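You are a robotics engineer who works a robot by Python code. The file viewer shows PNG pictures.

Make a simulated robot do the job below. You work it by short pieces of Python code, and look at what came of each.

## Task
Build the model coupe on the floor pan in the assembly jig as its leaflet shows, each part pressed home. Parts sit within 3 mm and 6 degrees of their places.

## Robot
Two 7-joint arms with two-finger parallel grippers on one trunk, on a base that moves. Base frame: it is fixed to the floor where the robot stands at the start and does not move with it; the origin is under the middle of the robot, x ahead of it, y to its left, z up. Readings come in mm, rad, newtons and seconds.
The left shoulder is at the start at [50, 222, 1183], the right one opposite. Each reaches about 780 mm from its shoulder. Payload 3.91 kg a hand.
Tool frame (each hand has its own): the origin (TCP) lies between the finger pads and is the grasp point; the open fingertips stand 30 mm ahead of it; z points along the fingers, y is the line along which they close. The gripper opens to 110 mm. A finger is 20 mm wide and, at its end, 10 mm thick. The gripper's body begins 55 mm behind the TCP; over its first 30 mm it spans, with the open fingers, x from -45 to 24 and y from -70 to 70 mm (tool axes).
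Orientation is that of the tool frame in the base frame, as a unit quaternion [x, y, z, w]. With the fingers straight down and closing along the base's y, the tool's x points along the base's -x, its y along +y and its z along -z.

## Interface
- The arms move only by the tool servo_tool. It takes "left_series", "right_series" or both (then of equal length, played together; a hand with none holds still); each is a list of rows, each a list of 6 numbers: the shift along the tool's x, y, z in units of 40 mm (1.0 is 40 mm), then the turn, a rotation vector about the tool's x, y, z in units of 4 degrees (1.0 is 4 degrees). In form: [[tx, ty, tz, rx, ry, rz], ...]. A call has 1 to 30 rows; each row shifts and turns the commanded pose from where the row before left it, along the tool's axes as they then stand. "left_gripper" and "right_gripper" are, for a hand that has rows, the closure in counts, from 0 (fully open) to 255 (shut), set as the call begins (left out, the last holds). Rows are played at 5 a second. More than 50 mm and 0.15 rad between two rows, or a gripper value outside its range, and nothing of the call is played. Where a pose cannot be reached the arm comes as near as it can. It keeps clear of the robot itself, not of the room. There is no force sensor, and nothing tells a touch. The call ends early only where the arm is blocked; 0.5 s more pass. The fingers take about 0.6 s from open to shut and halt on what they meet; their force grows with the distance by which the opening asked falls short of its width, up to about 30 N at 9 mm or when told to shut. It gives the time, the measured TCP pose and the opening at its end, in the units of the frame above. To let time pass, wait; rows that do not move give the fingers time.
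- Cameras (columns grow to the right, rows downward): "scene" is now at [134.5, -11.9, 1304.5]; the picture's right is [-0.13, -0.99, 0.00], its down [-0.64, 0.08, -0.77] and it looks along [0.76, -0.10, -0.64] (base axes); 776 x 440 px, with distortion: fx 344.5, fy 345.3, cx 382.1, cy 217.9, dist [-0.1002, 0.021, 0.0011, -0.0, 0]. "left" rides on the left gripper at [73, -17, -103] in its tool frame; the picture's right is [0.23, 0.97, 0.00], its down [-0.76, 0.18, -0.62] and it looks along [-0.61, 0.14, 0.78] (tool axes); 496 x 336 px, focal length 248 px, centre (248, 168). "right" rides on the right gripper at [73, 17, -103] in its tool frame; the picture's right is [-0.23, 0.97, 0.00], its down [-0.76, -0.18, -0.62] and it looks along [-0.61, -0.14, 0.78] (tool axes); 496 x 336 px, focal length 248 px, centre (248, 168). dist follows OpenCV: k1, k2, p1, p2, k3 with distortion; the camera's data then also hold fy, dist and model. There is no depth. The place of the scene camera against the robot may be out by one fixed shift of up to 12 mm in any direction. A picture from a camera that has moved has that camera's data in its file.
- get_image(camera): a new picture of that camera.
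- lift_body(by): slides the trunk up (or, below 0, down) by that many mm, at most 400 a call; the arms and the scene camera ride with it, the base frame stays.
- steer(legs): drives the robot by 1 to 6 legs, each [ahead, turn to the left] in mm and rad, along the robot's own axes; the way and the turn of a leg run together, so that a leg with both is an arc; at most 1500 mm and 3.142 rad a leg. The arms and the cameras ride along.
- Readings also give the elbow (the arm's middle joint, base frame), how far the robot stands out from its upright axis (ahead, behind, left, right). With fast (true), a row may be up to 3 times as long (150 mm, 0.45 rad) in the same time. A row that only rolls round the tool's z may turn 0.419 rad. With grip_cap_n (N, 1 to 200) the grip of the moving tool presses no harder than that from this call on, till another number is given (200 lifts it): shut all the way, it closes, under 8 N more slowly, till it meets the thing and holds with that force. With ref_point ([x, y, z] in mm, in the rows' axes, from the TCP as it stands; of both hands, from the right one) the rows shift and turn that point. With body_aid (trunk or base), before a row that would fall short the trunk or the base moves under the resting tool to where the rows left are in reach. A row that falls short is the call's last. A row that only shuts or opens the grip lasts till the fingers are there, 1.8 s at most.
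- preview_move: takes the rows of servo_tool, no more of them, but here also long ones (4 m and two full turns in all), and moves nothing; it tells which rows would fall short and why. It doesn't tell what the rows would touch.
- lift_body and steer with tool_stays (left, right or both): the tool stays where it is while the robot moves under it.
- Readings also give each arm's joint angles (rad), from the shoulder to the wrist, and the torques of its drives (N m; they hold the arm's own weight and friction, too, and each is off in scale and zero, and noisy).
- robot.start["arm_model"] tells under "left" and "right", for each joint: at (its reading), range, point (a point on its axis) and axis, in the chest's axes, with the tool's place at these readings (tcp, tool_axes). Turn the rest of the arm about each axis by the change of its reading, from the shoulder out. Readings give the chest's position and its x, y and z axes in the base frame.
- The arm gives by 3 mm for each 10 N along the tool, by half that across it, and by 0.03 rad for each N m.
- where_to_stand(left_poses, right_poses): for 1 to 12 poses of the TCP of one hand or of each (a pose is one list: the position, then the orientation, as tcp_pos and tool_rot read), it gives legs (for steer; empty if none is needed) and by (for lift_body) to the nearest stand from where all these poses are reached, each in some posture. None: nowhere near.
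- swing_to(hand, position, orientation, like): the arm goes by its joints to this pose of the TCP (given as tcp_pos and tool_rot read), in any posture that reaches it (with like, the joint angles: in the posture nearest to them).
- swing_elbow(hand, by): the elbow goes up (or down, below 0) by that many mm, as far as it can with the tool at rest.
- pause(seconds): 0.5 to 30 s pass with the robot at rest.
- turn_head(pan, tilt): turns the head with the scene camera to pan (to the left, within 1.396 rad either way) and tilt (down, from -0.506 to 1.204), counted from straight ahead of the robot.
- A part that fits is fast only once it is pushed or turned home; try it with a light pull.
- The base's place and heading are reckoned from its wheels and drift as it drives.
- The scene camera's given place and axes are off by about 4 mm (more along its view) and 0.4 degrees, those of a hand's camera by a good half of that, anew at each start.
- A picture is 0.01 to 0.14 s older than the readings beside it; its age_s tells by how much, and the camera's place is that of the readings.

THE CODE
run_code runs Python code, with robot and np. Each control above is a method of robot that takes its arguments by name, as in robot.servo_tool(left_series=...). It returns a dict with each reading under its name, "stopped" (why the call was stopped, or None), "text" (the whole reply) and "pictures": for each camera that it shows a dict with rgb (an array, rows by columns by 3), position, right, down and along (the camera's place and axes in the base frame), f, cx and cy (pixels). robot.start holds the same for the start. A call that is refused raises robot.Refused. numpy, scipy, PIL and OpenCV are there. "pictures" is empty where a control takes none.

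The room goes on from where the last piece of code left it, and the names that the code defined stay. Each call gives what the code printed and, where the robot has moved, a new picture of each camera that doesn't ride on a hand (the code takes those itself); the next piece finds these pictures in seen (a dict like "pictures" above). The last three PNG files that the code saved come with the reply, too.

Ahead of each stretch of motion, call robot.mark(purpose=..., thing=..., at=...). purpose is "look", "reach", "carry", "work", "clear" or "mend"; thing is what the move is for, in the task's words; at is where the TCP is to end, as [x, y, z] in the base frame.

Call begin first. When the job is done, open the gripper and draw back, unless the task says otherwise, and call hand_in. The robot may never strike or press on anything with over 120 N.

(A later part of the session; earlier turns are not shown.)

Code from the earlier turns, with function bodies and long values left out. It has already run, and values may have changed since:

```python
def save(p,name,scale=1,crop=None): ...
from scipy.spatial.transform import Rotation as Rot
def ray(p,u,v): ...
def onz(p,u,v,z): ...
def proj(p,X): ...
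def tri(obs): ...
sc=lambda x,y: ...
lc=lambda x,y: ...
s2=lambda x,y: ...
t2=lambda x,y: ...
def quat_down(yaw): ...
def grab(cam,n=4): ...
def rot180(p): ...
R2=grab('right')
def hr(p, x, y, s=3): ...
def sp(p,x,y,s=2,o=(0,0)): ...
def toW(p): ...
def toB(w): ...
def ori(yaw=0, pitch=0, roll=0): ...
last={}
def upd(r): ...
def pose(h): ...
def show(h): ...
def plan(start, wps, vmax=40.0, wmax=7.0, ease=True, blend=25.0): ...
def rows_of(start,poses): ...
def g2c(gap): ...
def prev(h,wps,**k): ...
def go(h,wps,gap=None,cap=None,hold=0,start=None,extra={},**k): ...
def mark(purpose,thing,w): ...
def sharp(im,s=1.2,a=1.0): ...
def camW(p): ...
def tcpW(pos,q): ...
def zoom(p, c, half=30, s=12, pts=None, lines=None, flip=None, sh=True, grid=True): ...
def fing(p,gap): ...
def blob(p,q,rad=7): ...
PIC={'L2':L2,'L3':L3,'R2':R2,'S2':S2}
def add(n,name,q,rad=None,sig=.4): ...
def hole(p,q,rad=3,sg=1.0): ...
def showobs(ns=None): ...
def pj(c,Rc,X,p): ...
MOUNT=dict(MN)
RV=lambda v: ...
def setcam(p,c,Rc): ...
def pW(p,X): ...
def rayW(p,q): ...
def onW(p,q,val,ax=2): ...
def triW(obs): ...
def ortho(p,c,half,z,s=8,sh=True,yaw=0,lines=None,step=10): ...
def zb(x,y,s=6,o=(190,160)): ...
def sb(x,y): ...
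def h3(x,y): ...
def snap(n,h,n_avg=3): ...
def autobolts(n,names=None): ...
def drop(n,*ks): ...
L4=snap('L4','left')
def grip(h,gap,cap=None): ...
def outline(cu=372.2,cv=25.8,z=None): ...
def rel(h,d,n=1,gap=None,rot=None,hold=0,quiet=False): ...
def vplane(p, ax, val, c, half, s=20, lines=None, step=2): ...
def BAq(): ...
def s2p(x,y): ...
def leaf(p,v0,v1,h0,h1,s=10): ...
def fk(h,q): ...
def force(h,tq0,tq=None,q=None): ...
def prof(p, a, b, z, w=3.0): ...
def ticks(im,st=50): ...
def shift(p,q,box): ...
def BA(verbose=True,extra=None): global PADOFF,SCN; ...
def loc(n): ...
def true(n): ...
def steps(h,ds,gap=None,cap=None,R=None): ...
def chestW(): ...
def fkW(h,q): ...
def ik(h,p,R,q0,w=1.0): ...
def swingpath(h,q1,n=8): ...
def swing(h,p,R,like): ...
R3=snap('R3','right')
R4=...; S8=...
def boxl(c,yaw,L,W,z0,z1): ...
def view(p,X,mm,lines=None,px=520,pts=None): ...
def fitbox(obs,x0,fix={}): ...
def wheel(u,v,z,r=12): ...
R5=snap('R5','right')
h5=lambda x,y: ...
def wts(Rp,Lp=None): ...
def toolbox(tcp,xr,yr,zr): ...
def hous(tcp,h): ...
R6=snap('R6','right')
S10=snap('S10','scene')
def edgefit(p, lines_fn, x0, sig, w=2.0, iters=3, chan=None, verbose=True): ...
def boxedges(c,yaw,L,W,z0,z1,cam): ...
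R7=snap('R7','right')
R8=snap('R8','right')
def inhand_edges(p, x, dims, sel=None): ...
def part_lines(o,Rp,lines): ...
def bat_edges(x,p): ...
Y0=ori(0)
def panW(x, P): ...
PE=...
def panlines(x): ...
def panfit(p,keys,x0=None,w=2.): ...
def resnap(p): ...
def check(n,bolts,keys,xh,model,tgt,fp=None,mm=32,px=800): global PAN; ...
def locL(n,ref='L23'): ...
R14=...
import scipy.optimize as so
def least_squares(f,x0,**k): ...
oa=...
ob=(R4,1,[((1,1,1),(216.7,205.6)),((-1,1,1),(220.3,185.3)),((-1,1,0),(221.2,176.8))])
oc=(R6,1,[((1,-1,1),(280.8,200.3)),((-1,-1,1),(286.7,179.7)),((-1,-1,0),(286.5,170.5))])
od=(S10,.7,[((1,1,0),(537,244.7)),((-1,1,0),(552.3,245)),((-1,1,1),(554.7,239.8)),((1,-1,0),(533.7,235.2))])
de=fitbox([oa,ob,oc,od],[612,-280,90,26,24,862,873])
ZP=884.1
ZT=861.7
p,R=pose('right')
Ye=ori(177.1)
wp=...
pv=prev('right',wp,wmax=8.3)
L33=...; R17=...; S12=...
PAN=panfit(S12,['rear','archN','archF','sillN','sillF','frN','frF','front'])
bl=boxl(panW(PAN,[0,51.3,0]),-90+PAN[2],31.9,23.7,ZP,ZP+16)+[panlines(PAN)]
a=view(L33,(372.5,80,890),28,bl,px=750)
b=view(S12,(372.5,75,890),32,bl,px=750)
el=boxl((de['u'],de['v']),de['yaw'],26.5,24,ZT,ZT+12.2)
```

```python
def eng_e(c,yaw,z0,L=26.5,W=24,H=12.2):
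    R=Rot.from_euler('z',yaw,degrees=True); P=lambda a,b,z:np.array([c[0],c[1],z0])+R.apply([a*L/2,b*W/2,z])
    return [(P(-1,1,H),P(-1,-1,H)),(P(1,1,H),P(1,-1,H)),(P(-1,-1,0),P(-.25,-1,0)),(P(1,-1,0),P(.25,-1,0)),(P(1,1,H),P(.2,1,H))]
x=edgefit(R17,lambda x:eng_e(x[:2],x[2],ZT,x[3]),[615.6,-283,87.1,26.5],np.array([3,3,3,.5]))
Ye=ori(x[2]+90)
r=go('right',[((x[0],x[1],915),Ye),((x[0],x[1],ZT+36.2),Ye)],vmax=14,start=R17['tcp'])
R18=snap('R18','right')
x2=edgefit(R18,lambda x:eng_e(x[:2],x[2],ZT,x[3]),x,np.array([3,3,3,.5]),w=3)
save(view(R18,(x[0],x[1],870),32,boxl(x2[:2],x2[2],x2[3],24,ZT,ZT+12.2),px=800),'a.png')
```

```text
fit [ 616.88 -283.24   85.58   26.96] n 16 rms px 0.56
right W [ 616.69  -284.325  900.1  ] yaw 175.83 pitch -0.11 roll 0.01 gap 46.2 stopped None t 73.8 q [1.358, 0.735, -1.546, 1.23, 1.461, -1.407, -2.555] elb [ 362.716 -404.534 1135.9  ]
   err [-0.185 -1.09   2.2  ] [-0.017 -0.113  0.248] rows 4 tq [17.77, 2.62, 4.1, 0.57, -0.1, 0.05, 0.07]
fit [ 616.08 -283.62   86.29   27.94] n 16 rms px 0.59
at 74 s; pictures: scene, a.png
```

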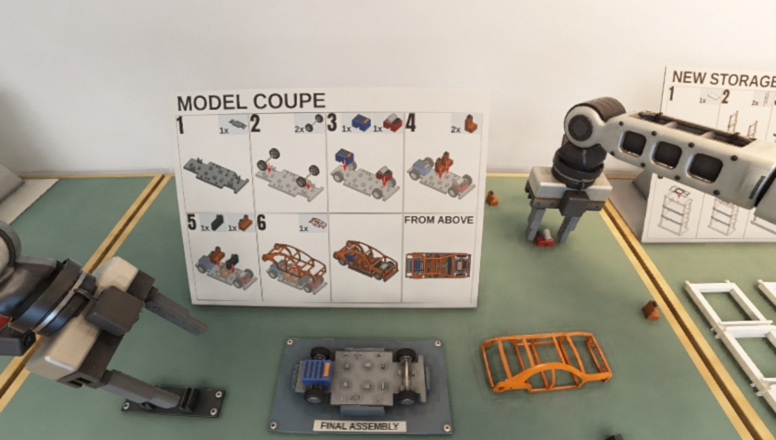

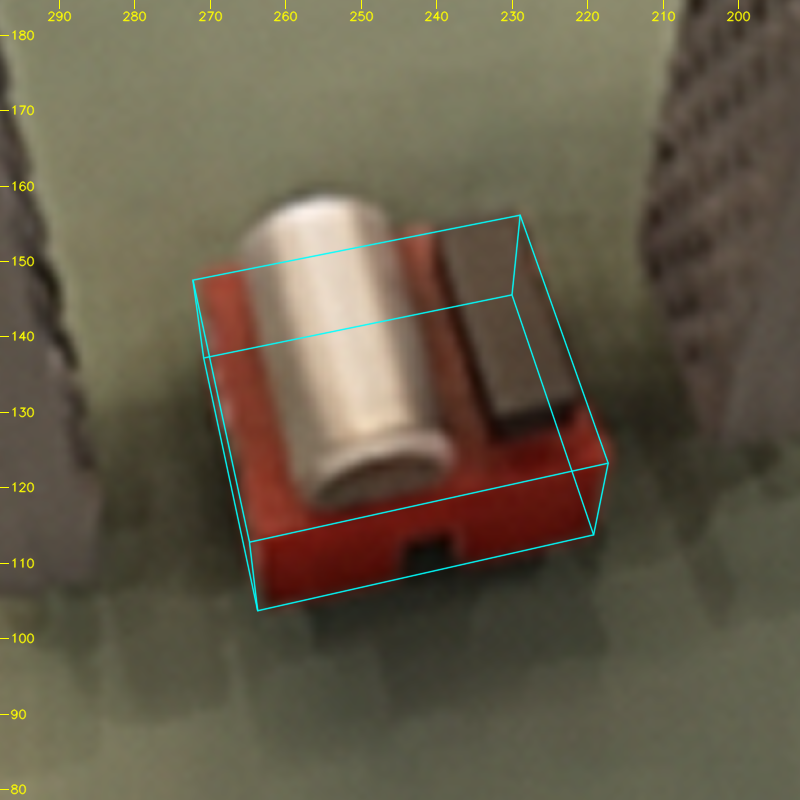

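```python
print('fk',fkW('right',last['right_joint angles'])[1], R18['given'][0]-R18['tcp'][1].apply(MOUNT['right'][0]))
steps('right',[[-.3,.5,-1.3]]+[[0,0,0]]*4,gap=0,cap=28,R=Ye)
R19=snap('R19','right'); print('fk',fkW('right',last['right_joint angles'])[1], R19['given'][0]-R19['tcp'][1].apply(MOUNT['right'][0]))
save(np.hstack([zoom(R19,(245,132),(40,40),10),zoom(R8,(245,132),(40,40),10)]),'a.png')
```

```text
fk [ 617.062 -283.536  899.522] [ 615.222 -283.59   899.986]
right W [ 617.682 -283.115  898.   ] yaw 175.83 pitch -0.11 roll 0.01 gap 26.0 stopped None t 74.9 q [1.356, 0.735, -1.546, 1.23, 1.459, -1.403, -2.555] elb [ 358.918 -405.006 1139.4  ]
   asked [-0.3  0.5 -1.3] moved [ 1.   1.2 -2.1] tq [18.04, 2.68, 4.2, 0.18, -0.02, 0.02, 0.01]
fk [ 617.331 -283.496  898.548] [ 615.969 -283.093  898.469]
at 75 s; pictures: scene, a.png
```

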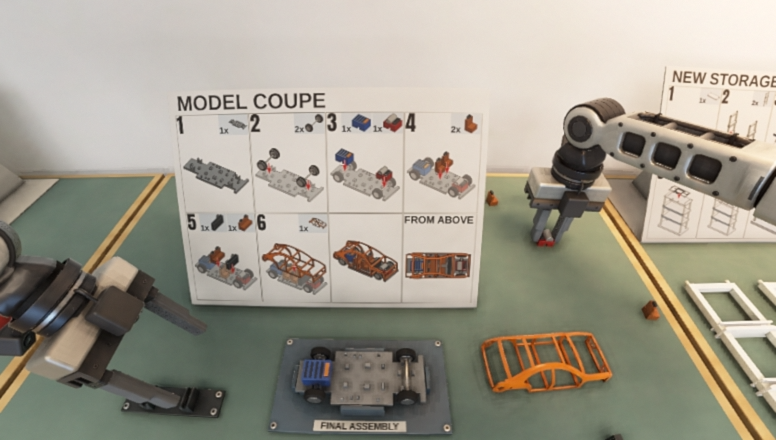

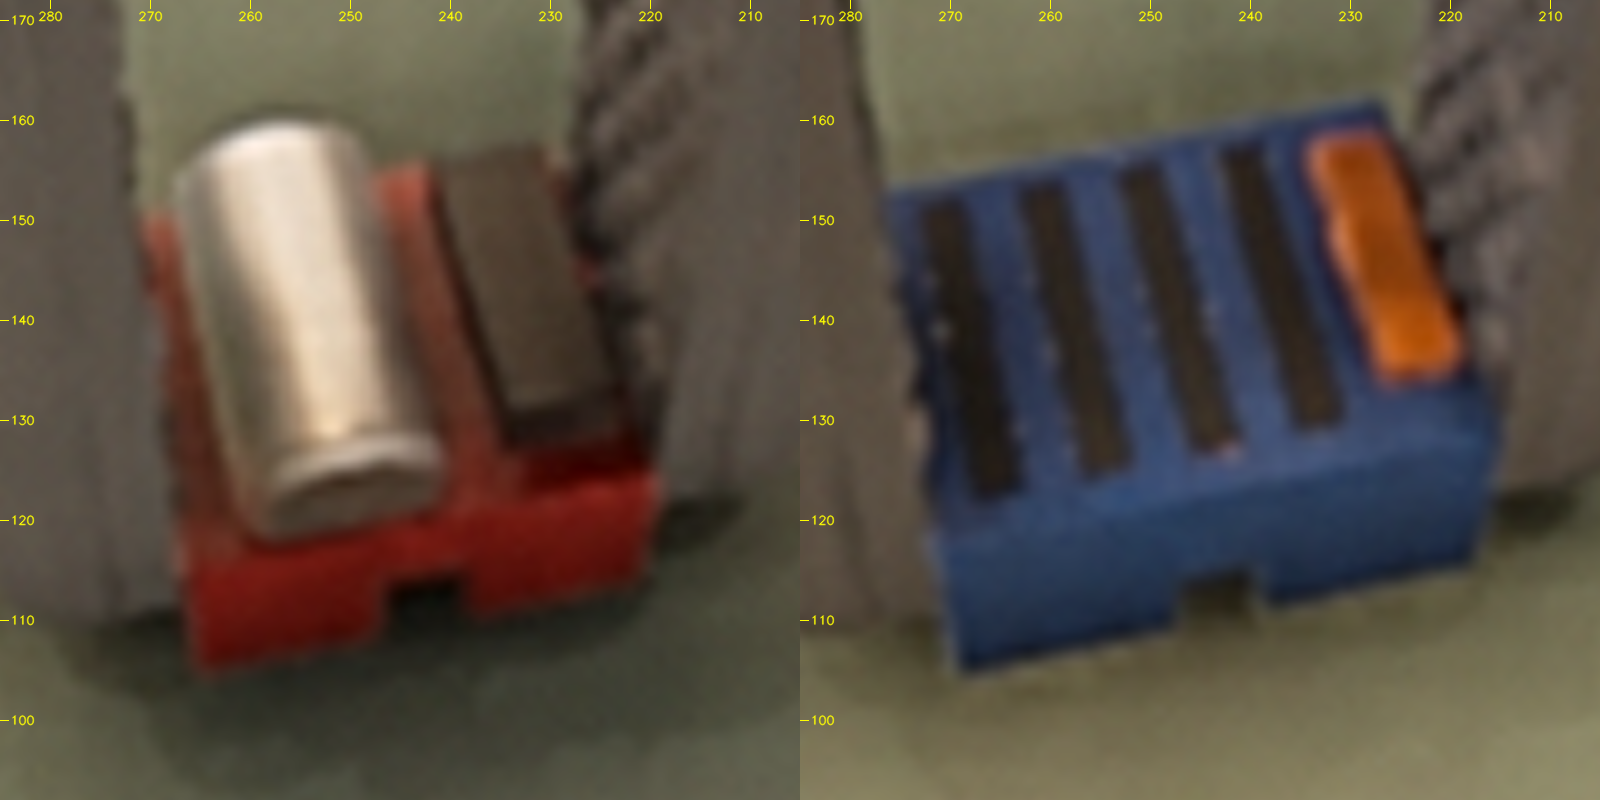

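```python
ZT=861.2; ZP=884.3
resnap(R8); xhb=edgefit(R8,lambda x:bat_edges(x,R8),[0,.45,0,897.7-ZT],np.array([2,.01,2,.01]))
R14['tcp']=R14['true']; PAN=panfit(R14,['rear','archN','sillN','frN','frF','sillF2','front'])
o,Rp=inhand_edges(R14,xhb,(0,0,0)); print('battery residual',panW(PAN,[0,51.3,0])-o)
ENG=boxl((0,0),0,27.1,23.8,0,12.2)
def eng_edges(x,p):
    o,Rp=inhand_edges(p,x,(0,0,0)); P=lambda a,b,z:o+Rp.apply([a,b,z])
    return [(P(-13.5,-11.9,0),P(-3,-11.9,0)),(P(3,-11.9,0),P(13.5,-11.9,0)),(P(-13.5,-11.9,0),P(-13.5,-11.9,7)),(P(13.5,-11.9,0),P(13.5,-11.9,7))]
xh=edgefit(R19,lambda x:eng_edges(x,R19),[0,.45,0.4,898.4-ZT],np.array([2,.3,.3,.01]))
a=view(R19,inhand_edges(R19,xh,(0,0,0))[0]+[0,0,5],24,part_lines(*inhand_edges(R19,xh,(0,0,0)),ENG),px=700)
mark("carry","engine",(372,-28.3,921.5))
Y0=ori(-.7)
wp=[((616,-283,935),Ye),((560,-275,975),ori(150)),((430,-200,985),ori(85)),((378,-70,975),ori(20)),((372,-28.5,958),Y0),((372,-28.5,936),Y0)]
pv=prev('right',wp,wmax=8.3); print(pv)
if 'every row' in pv:
    r=go('right',wp,wmax=8.3); free=last['right_joint torques']
    R20=snap('R20','right'); save(rot180(R20),'b.png',2)
save(a,'a.png')
```

```text
fit [-0.65  0.45  0.15 36.5 ] n 23 rms px 0.31
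fit [371.92  26.96  -0.58] n 49 rms px 0.50
battery residual [-0.374  0.625  0.624]
fit [-0.6   0.49  0.17 37.2 ] n 6 rms px 0.28
every row is in reach
right W [372.43  -27.547 935.   ] yaw -1.18 pitch -0.02 roll -0.23 gap 26.0 stopped None t 80.5 q [1.367, 0.386, -1.597, 2.133, 1.358, -1.588, 1.775] elb [ 406.993 -314.189 1122.   ]
   err [ 0.43   0.953 -1.   ] [-0.228  0.027 -0.485] rows 25 tq [13.1, 0.79, 4.25, 1.26, 0.04, -0.07, 0.05]
at 80 s; pictures: scene, b.png, a.png
```

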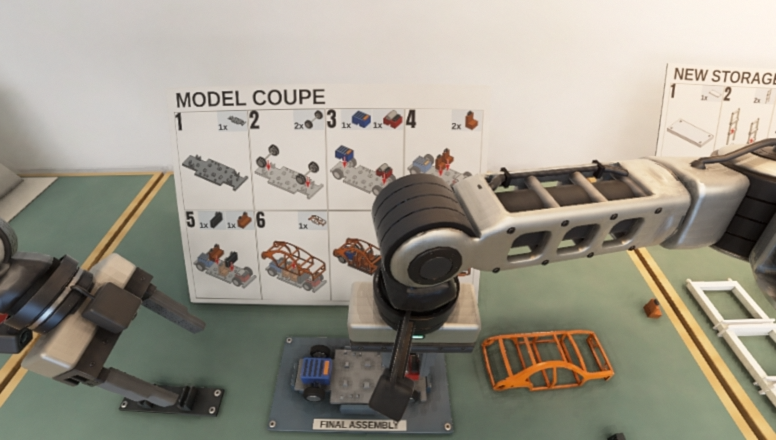

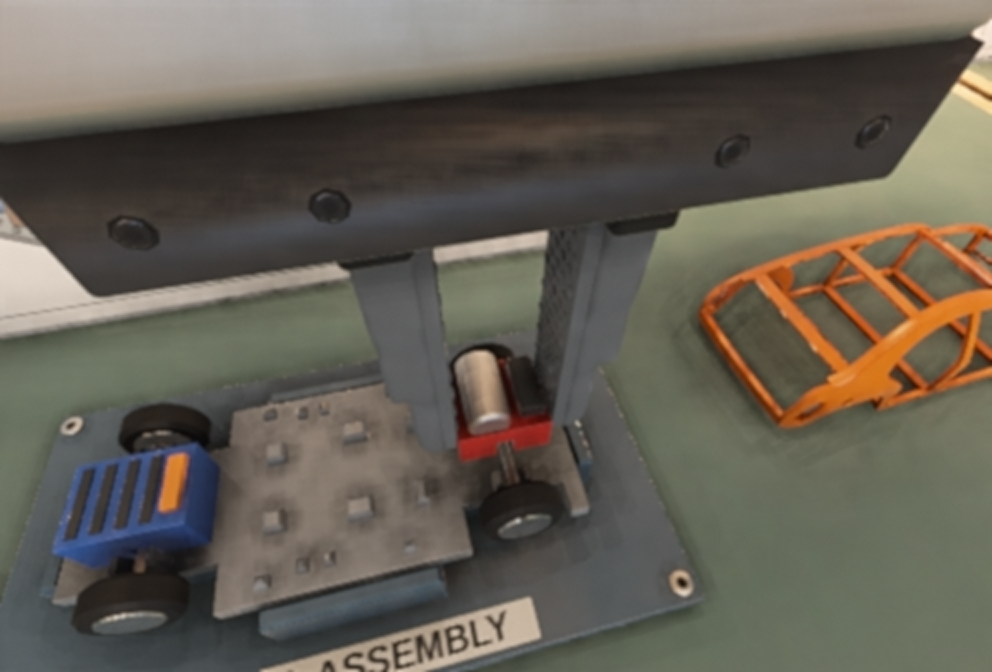

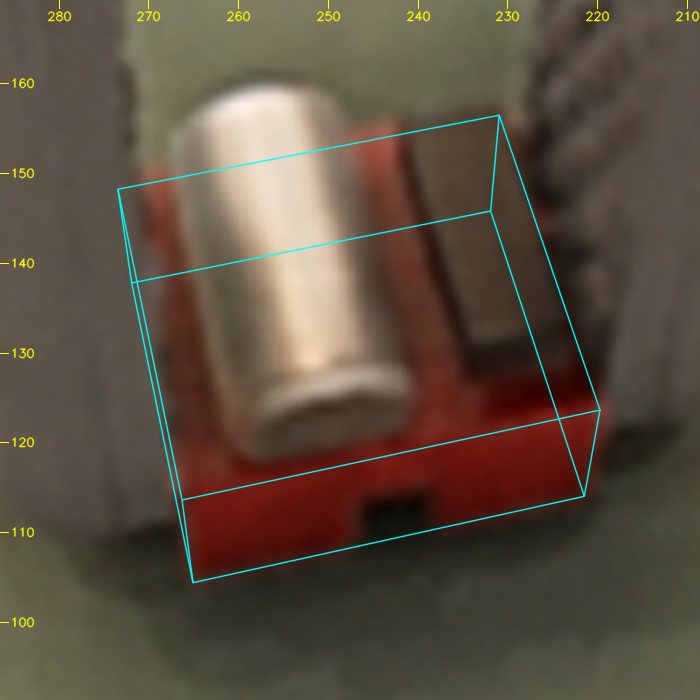

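```python
def check(n,bolts,keys,xh,model,tgt,fp=None,mm=32,px=800,yaw0=-90,new=True):
    global PAN
    p=snap(n,'right') if new else PIC[n]
    if bolts: autobolts(n,bolts); loc(n); p['tcp']=p['true']
    PAN=panfit(p,keys)
    o,Rp=inhand_edges(p,xh,(0,0,0)); T=panW(PAN,tgt); e=Rp.as_euler('ZYX',degrees=True)
    print('part base',o.round(2),e.round(2),'target',T.round(2),'NEED',(T-o).round(2),'dyaw %.2f'%(yaw0+PAN[2]-e[0]))
    L=part_lines(o,Rp,model)+[panlines(PAN)]
    if fp: L+=[(boxl(T,yaw0+PAN[2],*fp,ZP,ZP)[0],(255,0,0))]
    return p,view(p,o+[0,0,5],mm,L,px=px),T-o
PE['frontN']=((-28.5,-76.3),(-5,-76.3)); PE['sillF3']=((32.2,33.1),(32.2,-15))
KE=['archN','archF','sillN','frN','sillF3','frontN']
R20,im,need=check('R20',['jBL','jFR'],KE,xh,ENG,[0,-54.4,0],(27.1,23.8),new=False)
save(im,'a.png'); save(ortho(R20,(372.3,25.7),(42,85),ZP,9,lines=[panlines(PAN)]),'b.png')
save(view(R20,panW(PAN,[0,51.3,8]),30,boxl(panW(PAN,[0,51.3,0]),-90+PAN[2],31.9,23.7,ZP,ZP+16)+[panlines(PAN)],px=900),'c.png')
```

```text
jBL [-0.13  0.88]; jFR [-0.96 -1.21]; 
R20 dpose [ 0.61  0.46 -0.49  0.1   0.03 -0.24] res [-0.  -0.2  0.   0.1] [373.04 -27.09 934.51]
fit [372.26  26.54  -0.5 ] n 48 rms px 0.26
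part base [373.63 -26.87 897.31] [-90.73  -0.39  -0.03] target [371.79 -27.85 884.3 ] NEED [ -1.84  -0.99 -13.01] dyaw 0.24
at 80 s; pictures: a.png, b.png, c.png
```

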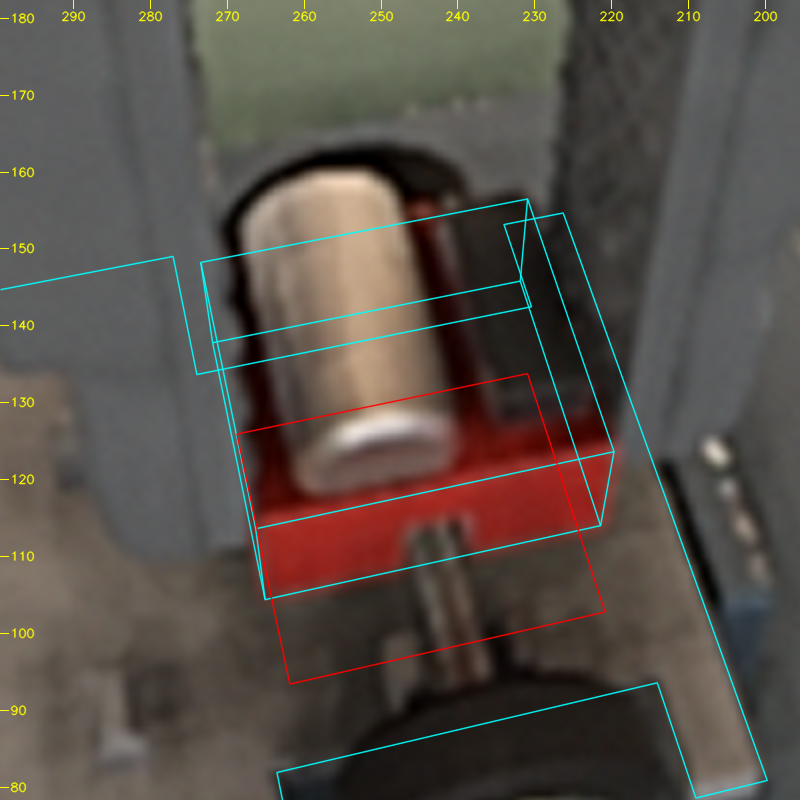

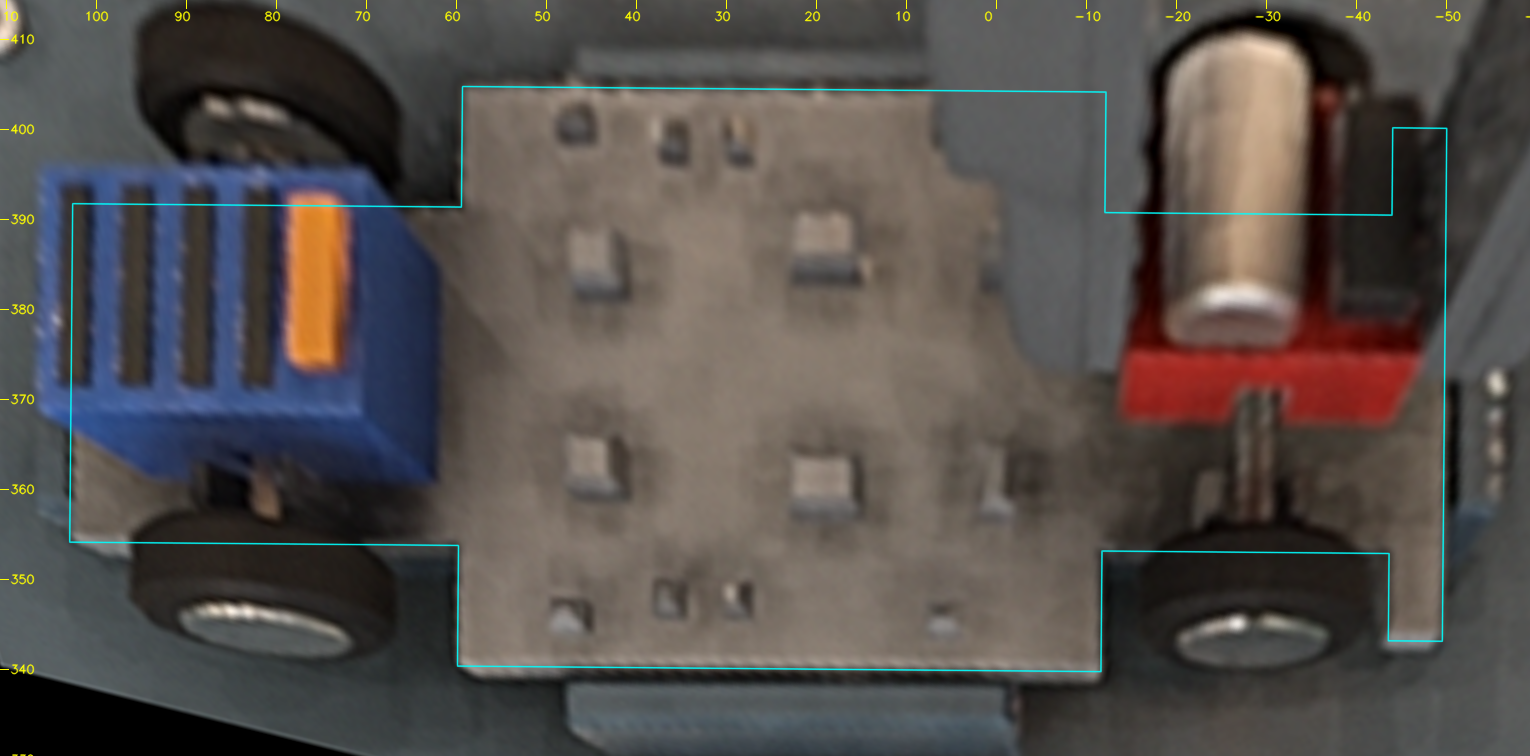

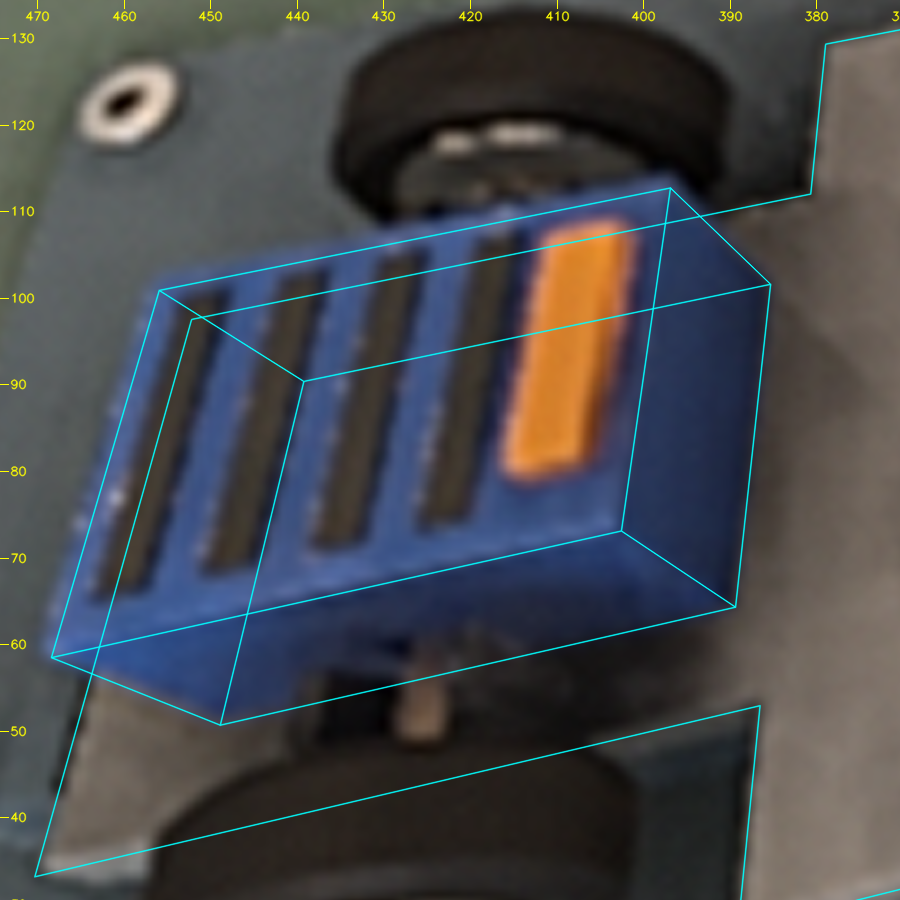

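```python
steps('right',[[-1.5,-.5,-3,0,0,.2],[0,0,-2.5]],R=Y0)
R21,im,need=check('R21',['jBL','jFR'],KE,xh,ENG,[0,-54.4,0],(27.1,23.8)); print(force('right',free))
L34=snap('L34','left'); locL('L34')
o,Rp=inhand_edges(R21,xh,(0,0,0))
save(np.hstack([im,view(L34,o+[0,0,8],36,part_lines(o,Rp,ENG)+[panlines(PAN)],px=800)]),'a.png')
```

```text
right W [370.533 -27.322 928.4  ] yaw -0.72 pitch -0.02 roll -0.23 gap 26.0 stopped None t 81.1 q [1.356, 0.386, -1.607, 2.136, 1.342, -1.583, 1.773] elb [ 406.381 -312.82  1120.9  ]
   asked [-1.5 -0.5 -5.5] moved [-1.9  0.2 -6.6] tq [13.53, -0.45, 3.97, 1.35, -0.06, 0.07, 0.05]
jBL [-0.28 -0.03]; jFR [ 0.81 -1.03]; 
R21 dpose [ 0.19 -0.35  0.48  0.    0.01 -0.16] res [ 0.1 -0.  -0.1  0.1] [370.73 -27.67 928.88]
fit [372.1   26.44  -0.41] n 49 rms px 0.31
part base [371.33 -27.38 891.68] [-90.34  -0.28  -0.  ] target [371.71 -27.95 884.3 ] NEED [ 0.38 -0.58 -7.38] dyaw -0.06
(array([ 0.3, -0.9, -0. ]), array([ 0.5 , -0.92, -0.43, -0.01, -0.13, -0.06, -0.  ]))
L34 dpose [-2.53 -1.22  1.1  -0.16 -0.34 -0.19] res [-0.3 -0.1 -0.2  0.4 -0.   0.2  0.  -0.4  0.4  0.6  0.2 -0.4] [365.25 234.69 946.2 ]
at 81 s; pictures: scene, a.png
```

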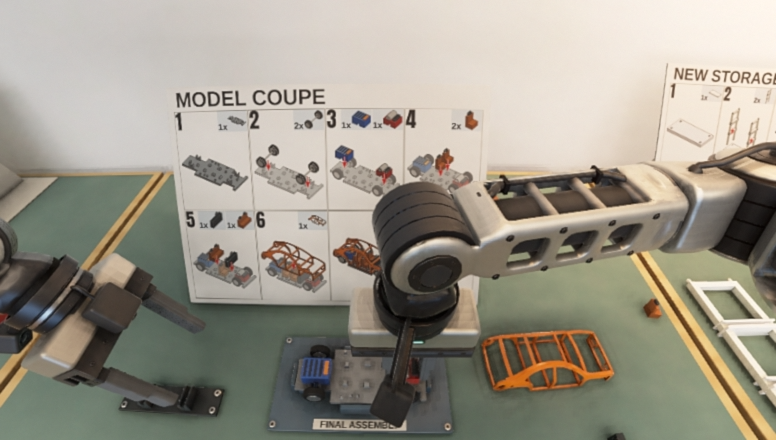

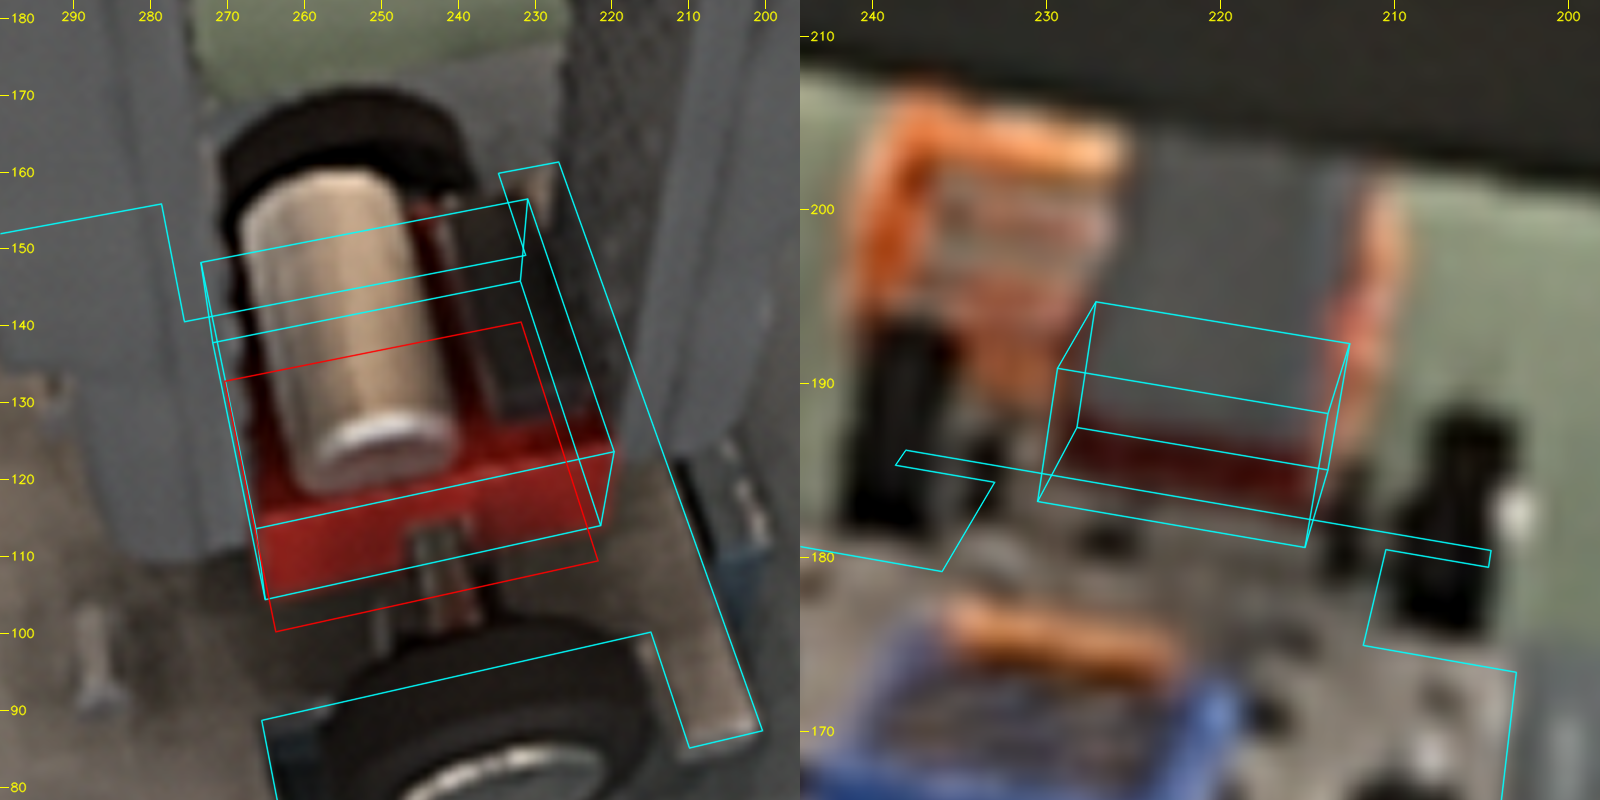

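```python
mark("work","engine",(371.3,-28.2,921.5))
steps('right',[[.5,-.4,-1],[0,0,-2.5],[0,0,-2.5],[0,0,-2.5],[0,0,-3],[0,0,0]],R=Y0); print(force('right',free))
R22,im,need=check('R22',['jBL','jFR'],KE,xh,ENG,[0,-54.4,0],(27.1,23.8))
save(im,'a.png')
```

```text
right W [371.65 -27.37 920.3 ] yaw -0.60 pitch 0.22 roll -0.14 gap 26.0 stopped None t 82.4 q [1.339, 0.389, -1.625, 2.129, 1.312, -1.567, 1.766] elb [ 402.579 -316.469 1115.1  ]
   asked [  0.5  -0.4 -11.5] moved [ 1.1 -0.  -8.1] tq [11.8, -0.26, 2.79, 0.58, 0.16, 0.02, -0.01]
(array([ 0.6, -0.7,  5.2]), array([ 0.15, -0.97, -0.12, -0.49,  0.02, -0.08, -0.06]))
jBL [1.42 1.16]; jFR [1.63 0.4 ]; 
R22 dpose [-0.44 -0.73 -0.34  0.09  0.04 -0.09] res [-0.  -0.1 -0.   0. ] [371.21 -28.1  919.96]
fit [371.69  26.44  -0.72] n 52 rms px 0.27
part base [371.93 -27.74 882.76] [-90.33  -0.19   0.18] target [371.   -27.95 884.3 ] NEED [-0.93 -0.21  1.54] dyaw -0.39
at 82 s; pictures: scene, a.png
```

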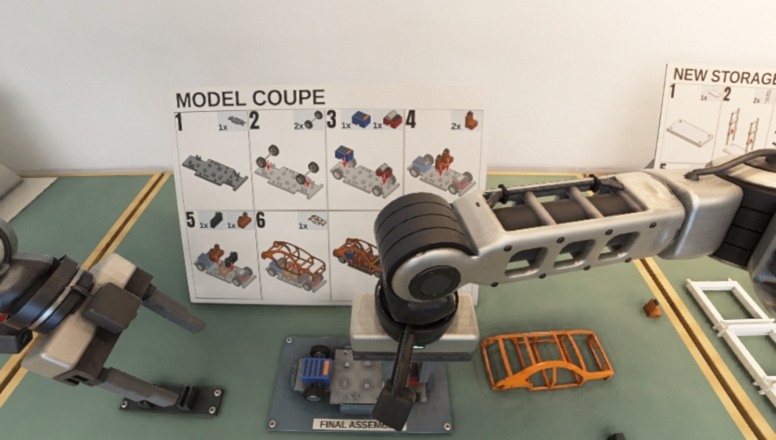

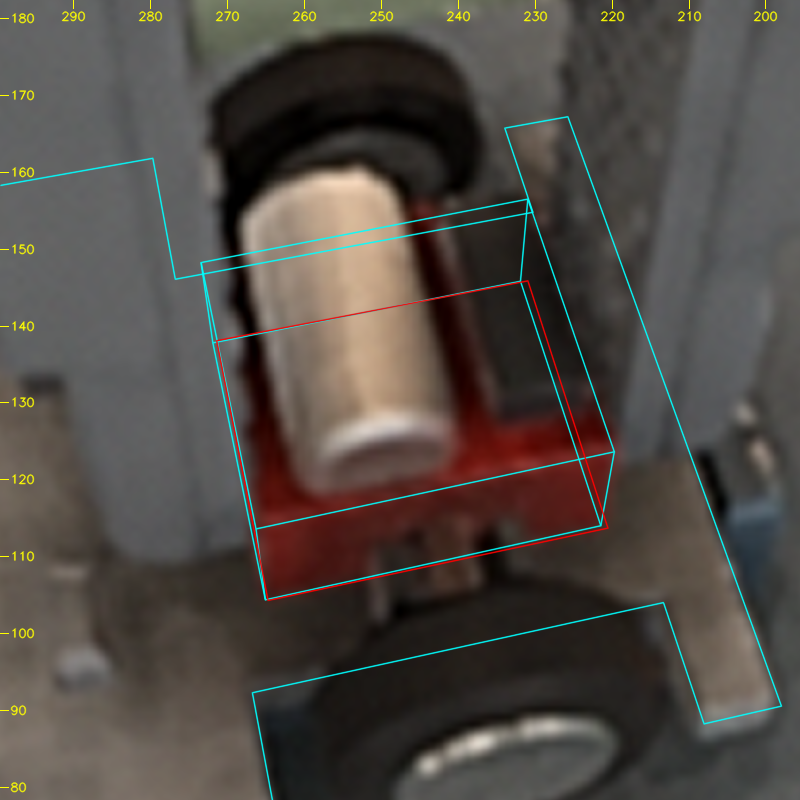

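```python
steps('right',[[0,0,-3.5],[0,0,-3.5],[0,0,0]],R=Y0); print(force('right',free))
R23=snap('R23','right'); L35=snap('L35','left')
steps('right',[[0,0,4.5],[0,0,4.5],[0,0,3]],R=Y0); print(force('right',free))
R24=snap('R24','right'); L36=snap('L36','left')
for nm,b in dict(wheel=(212,65,260,104),bumper=(198,84,215,120),panmid=(280,60,380,120),engine=(225,118,268,160),label=(225,14,300,36),bolt=(145,35,165,58),battery=(390,60,460,110)).items(): print(nm,shift(R22,R23,b),shift(R23,R24,b))
save(np.hstack([zoom(p,(240,100),(65,70),6) for p in (R23,R24)]),'a.png')
```

```text
right W [371.552 -27.348 920.2  ] yaw -0.60 pitch 0.33 roll -0.15 gap 26.0 stopped None t 83.1 q [1.337, 0.389, -1.623, 2.128, 1.309, -1.567, 1.765] elb [ 402.579 -316.469 1115.1  ]
   asked [ 0.  0. -7.] moved [-0.1  0.  -0.1] tq [6.75, -0.18, 0.03, -1.02, -0.25, 0.57, -0.01]
(array([-0.6, -3.7, 21.8]), array([-1.2 , -0.91,  0.72, -0.61, -0.04, -0.12, -0.06]))
right W [370.488 -27.517 921.2  ] yaw -0.60 pitch -0.02 roll -0.23 gap 26.0 stopped None t 84.0 q [1.34, 0.387, -1.618, 2.129, 1.321, -1.576, 1.766] elb [ 405.032 -311.078 1114.9  ]
   asked [ 0.  0. 12.] moved [-1.1 -0.2  1. ] tq [14.48, -0.57, 4.29, 0.97, 0.04, 0.0, 0.03]
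(array([-0. , -0.6, -1.9]), array([ 0.9 , -1.1 , -0.6 , -0.43,  0.03, -0.06, -0.02]))
wheel [0.   0.05] [0.09 0.01]
bumper [-0.04  0.03] [-0.13 -0.12]
panmid [0.08 0.07] [-0.14 -0.24]
engine [-0.05 -0.  ] [0.03 0.02]
label [-0.04 -0.02] [ 0.49 -0.32]
bolt [-0.07 -0.02] [ 1.64 -0.6 ]
battery [0.03 0.12] [-0.15 -0.46]
at 84 s; pictures: scene, a.png
```

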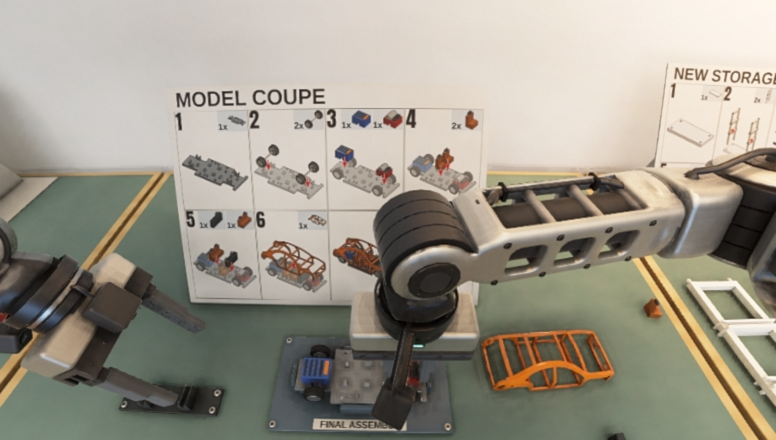

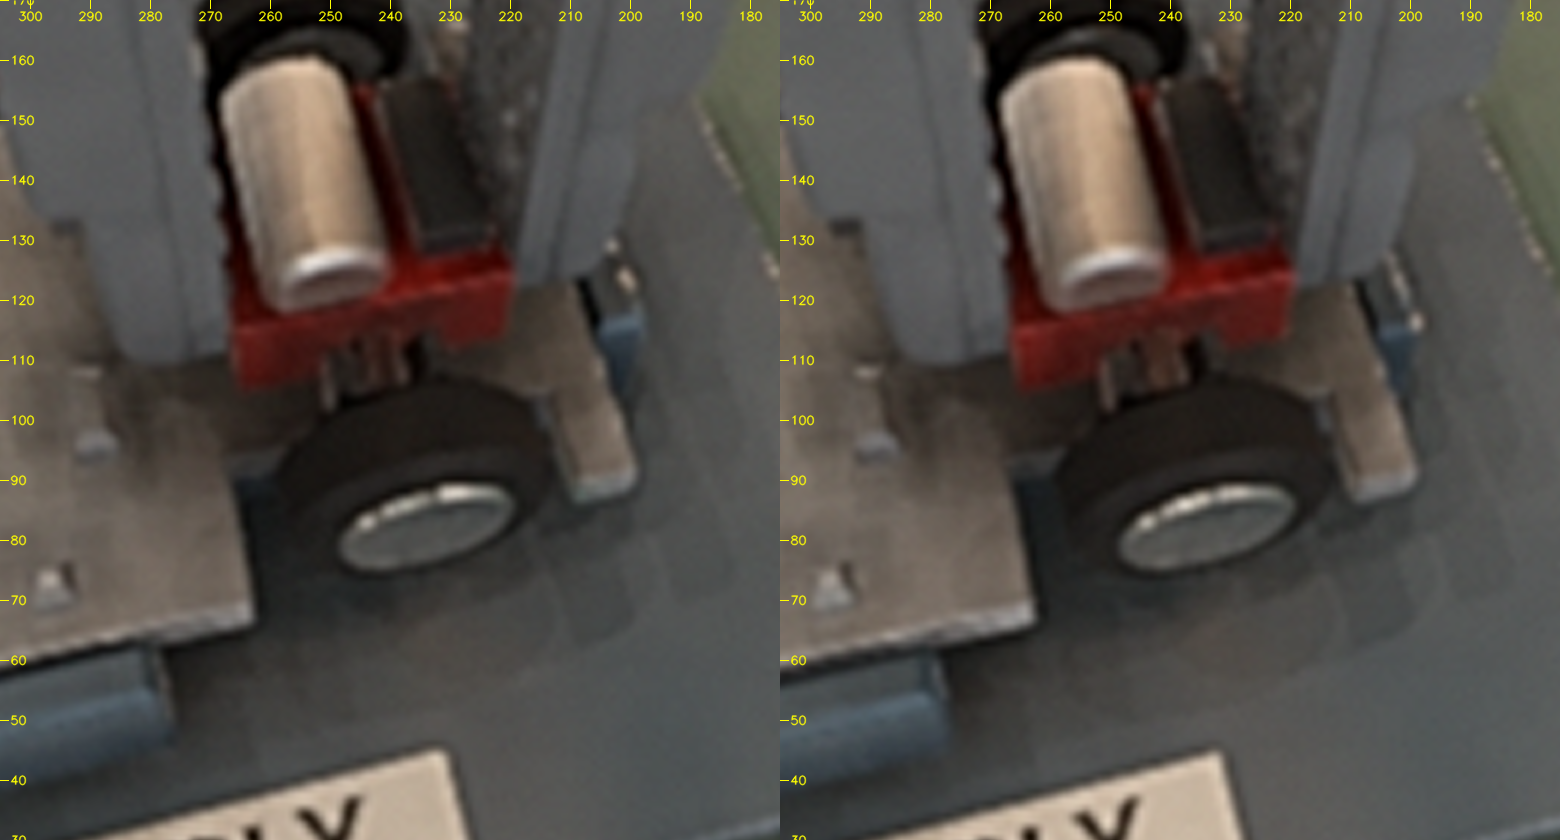

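```python
for nm,b in dict(fwN=(200,174,212,192),fwF=(234,180,245,196),stop=(222,132,252,148),label=(185,135,200,168),bodyshell=(232,195,244,206)).items(): print(nm,shift(L35,L36,b))
steps('right',[[0,0,-2.5]],R=Y0)
mark("clear","engine",(371,-28,955))
grip('right',38)
resnap(R2)
X=(465,-404,872)
save(np.vstack([np.hstack([view(p,X,26) for p in (R2,R3,R4)]),np.hstack([view(p,X,26) for p in (R5,S8,S12)])]),'a.png')
X=(717,-214,872)
save(np.hstack([view(p,X,26) for p in (R4,S8,S12)]),'b.png')
```

```text
fwN [-0.81  0.85]
fwF [-0.72  0.69]
stop [-0.72  0.  ]
label [-0.53 -0.14]
bodyshell [-0.56  0.05]
right W [370.998 -27.53  919.3  ] yaw -0.60 pitch -0.01 roll -0.11 gap 26.0 stopped None t 84.6 q [1.337, 0.389, -1.621, 2.128, 1.314, -1.569, 1.765] elb [ 404.103 -315.174 1114.9  ]
   asked [ 0.   0.  -2.5] moved [ 0.5 -0.  -1.9] tq [12.9, 0.37, 4.01, 1.39, -0.04, 0.06, 0.0]
right W [370.878 -27.606 919.3  ] yaw -0.60 pitch -0.00 roll 0.00 gap 38.0 stopped None t 85.1 q [1.337, 0.391, -1.62, 2.129, 1.314, -1.569, 1.765] elb [ 404.103 -315.174 1114.9  ]
at 85 s; pictures: scene, a.png, b.png
```

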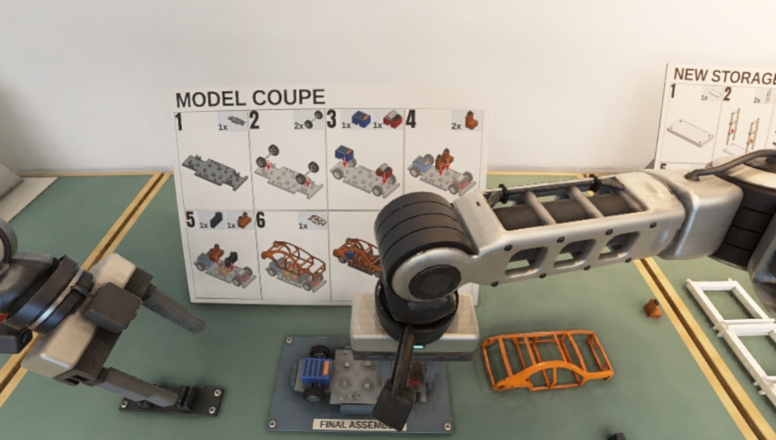

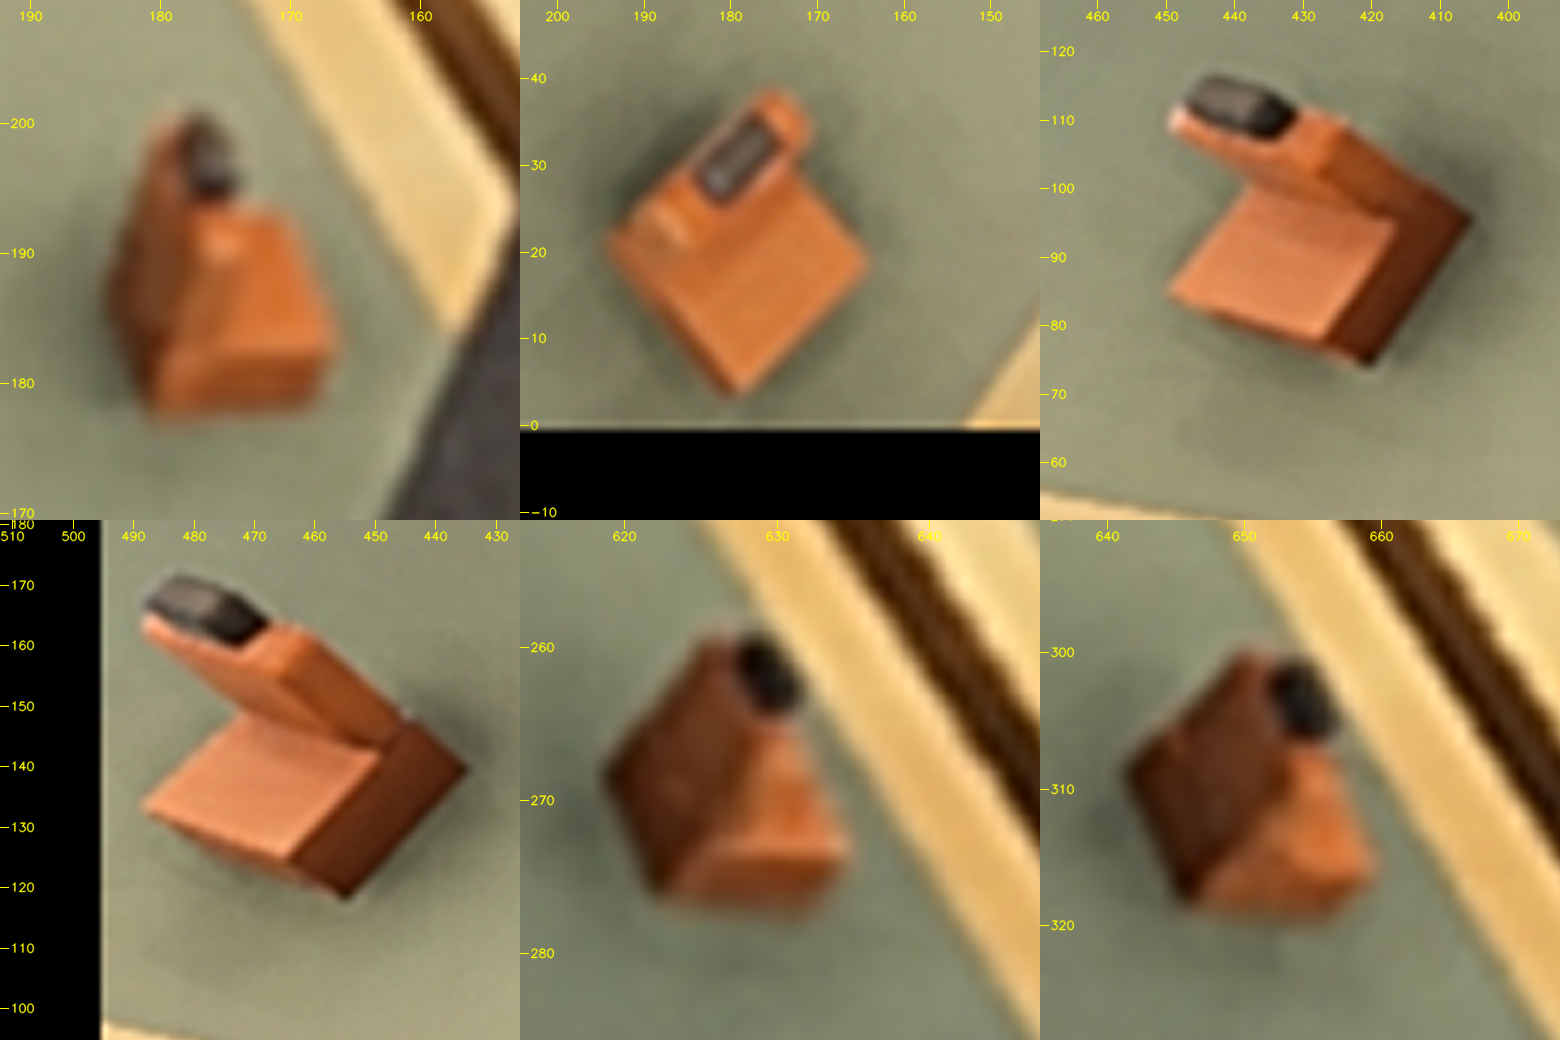

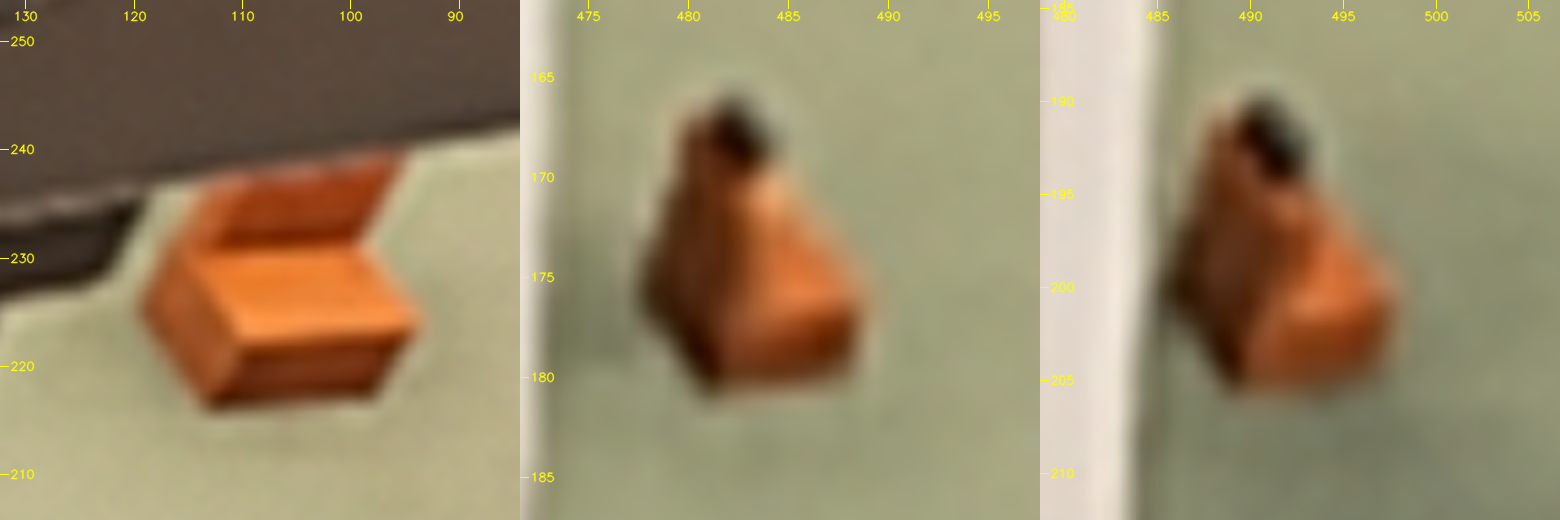

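```python
obs=[(R4,1,[((1,1,1),(427,78)),((1,-1,1),(450,85)),((1,1,0),(420.3,73.6)),((-1,1,0),(405,95.5))]),
(R5,1,[((1,1,1),(464.3,124.7)),((1,-1,1),(488.7,133.3)),((1,1,0),(454.5,117.8)),((-1,1,0),(434.3,139.6)),((-1,1,1),(444.5,148))]),
(R3,1,[((1,1,1),(163.8,18.6)),((1,-1,1),(178.7,3.0)),((-1,-1,0),(194.3,20.7))]),
(R2,1,[((-1,-1,0),(180.5,177.2)),((1,-1,0),(168.2,178)),((1,-1,1),(166.3,182.7)),((1,1,1),(170,192.7))])]
ds=fitbox(obs,[465,-404,-90,20,20,861,871])
dr5=fitbox(obs[1:2],[465,-404,-90,20,20,861,871],dict(z0=ZT))
def onpart(p,q,d,ax,val):
    R=Rot.from_euler('z',d['yaw'],degrees=True); o,dr=rayW(p,q); o=R.inv().apply(o-[d['u'],d['v'],d['z0']]); dr=R.inv().apply(dr); return (o+dr*(val-o[ax])/dr[ax]).round(1)
for q in ((467.5,156),(462.5,163.5),(450,142.5),(445.5,148)): print(q,onpart(R5,q,dr5,1,dr5['W']/2-.7))
print('headrest',onpart(R5,(474.5,168),dr5,0,-dr5['L']/2+1),onpart(R5,(482,171.5),dr5,0,-dr5['L']/2+1))
df=fitbox([(R4,1,[((1,-1,1),(110,221.8)),((1,1,1),(93.2,223.6)),((1,-1,0),(113,215.8)),((1,1,0),(97.7,217)),((-1,-1,0),(119.8,225.5))]),(S8,.6,[((-1,-1,0),(481,181)),((1,-1,0),(488,180.3)),((-1,1,0),(477.3,175.5))])],[717,-214,-80,20,20,861,871],dict(L=ds['L'],W=ds['W']))
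save(np.mean([leaf(PIC[n],262,182,12,62,19) for n in ('L23','L25','L33')],0).astype(np.uint8),'a.png'); save(leaf(L4,262,182,12,62,19),'b.png')
```

```text
{'u': 463.41, 'v': -401.22, 'yaw': -96.92, 'L': 16.59, 'W': 18.01, 'z0': 861.17, 'z1': 870.38} res [-0.9  0.1 -1.7 -0.2 -1.6  0.1 -1.1  0.1  1.5  0.4  0.7  0.1  1.1  0.1  0.9  0.2 -0.6 -0.4  0.3 -0.3  0.1  0.4  0.3 -0.5 -0.2 -0.4 -0.6 -0.2 -0.6
 -0.1 -0.1  0.3]
{'u': 464.19, 'v': -401.44, 'yaw': -95.56, 'L': 16.33, 'W': 17.76, 'z0': 861.2, 'z1': 870.77} res [ 0.5  0.7  0.1 -0.3 -0.3 -0.   0.4 -0.1 -0.8 -0.3]
(467.5, 156) [-3.4  8.2 24.6]
(462.5, 163.5) [-8.   8.2 25.8]
(450, 142.5) [-3.9  8.2  9.7]
(445.5, 148) [-7.9  8.2 10. ]
headrest [-7.2  3.5 29.2] [-7.2 -0.1 31.1]
{'u': 721.77, 'v': -212.93, 'yaw': -75.18, 'L': 16.59, 'W': 18.01, 'z0': 859.99, 'z1': 868.8} res [-0.3  0.3  0.4 -0.2  0.2 -0.1 -0.2  0.   0.1 -0.1 -0.  -0.3 -0.  -0.6 -0.1 -0. ]
at 85 s; pictures: a.png, b.png
```

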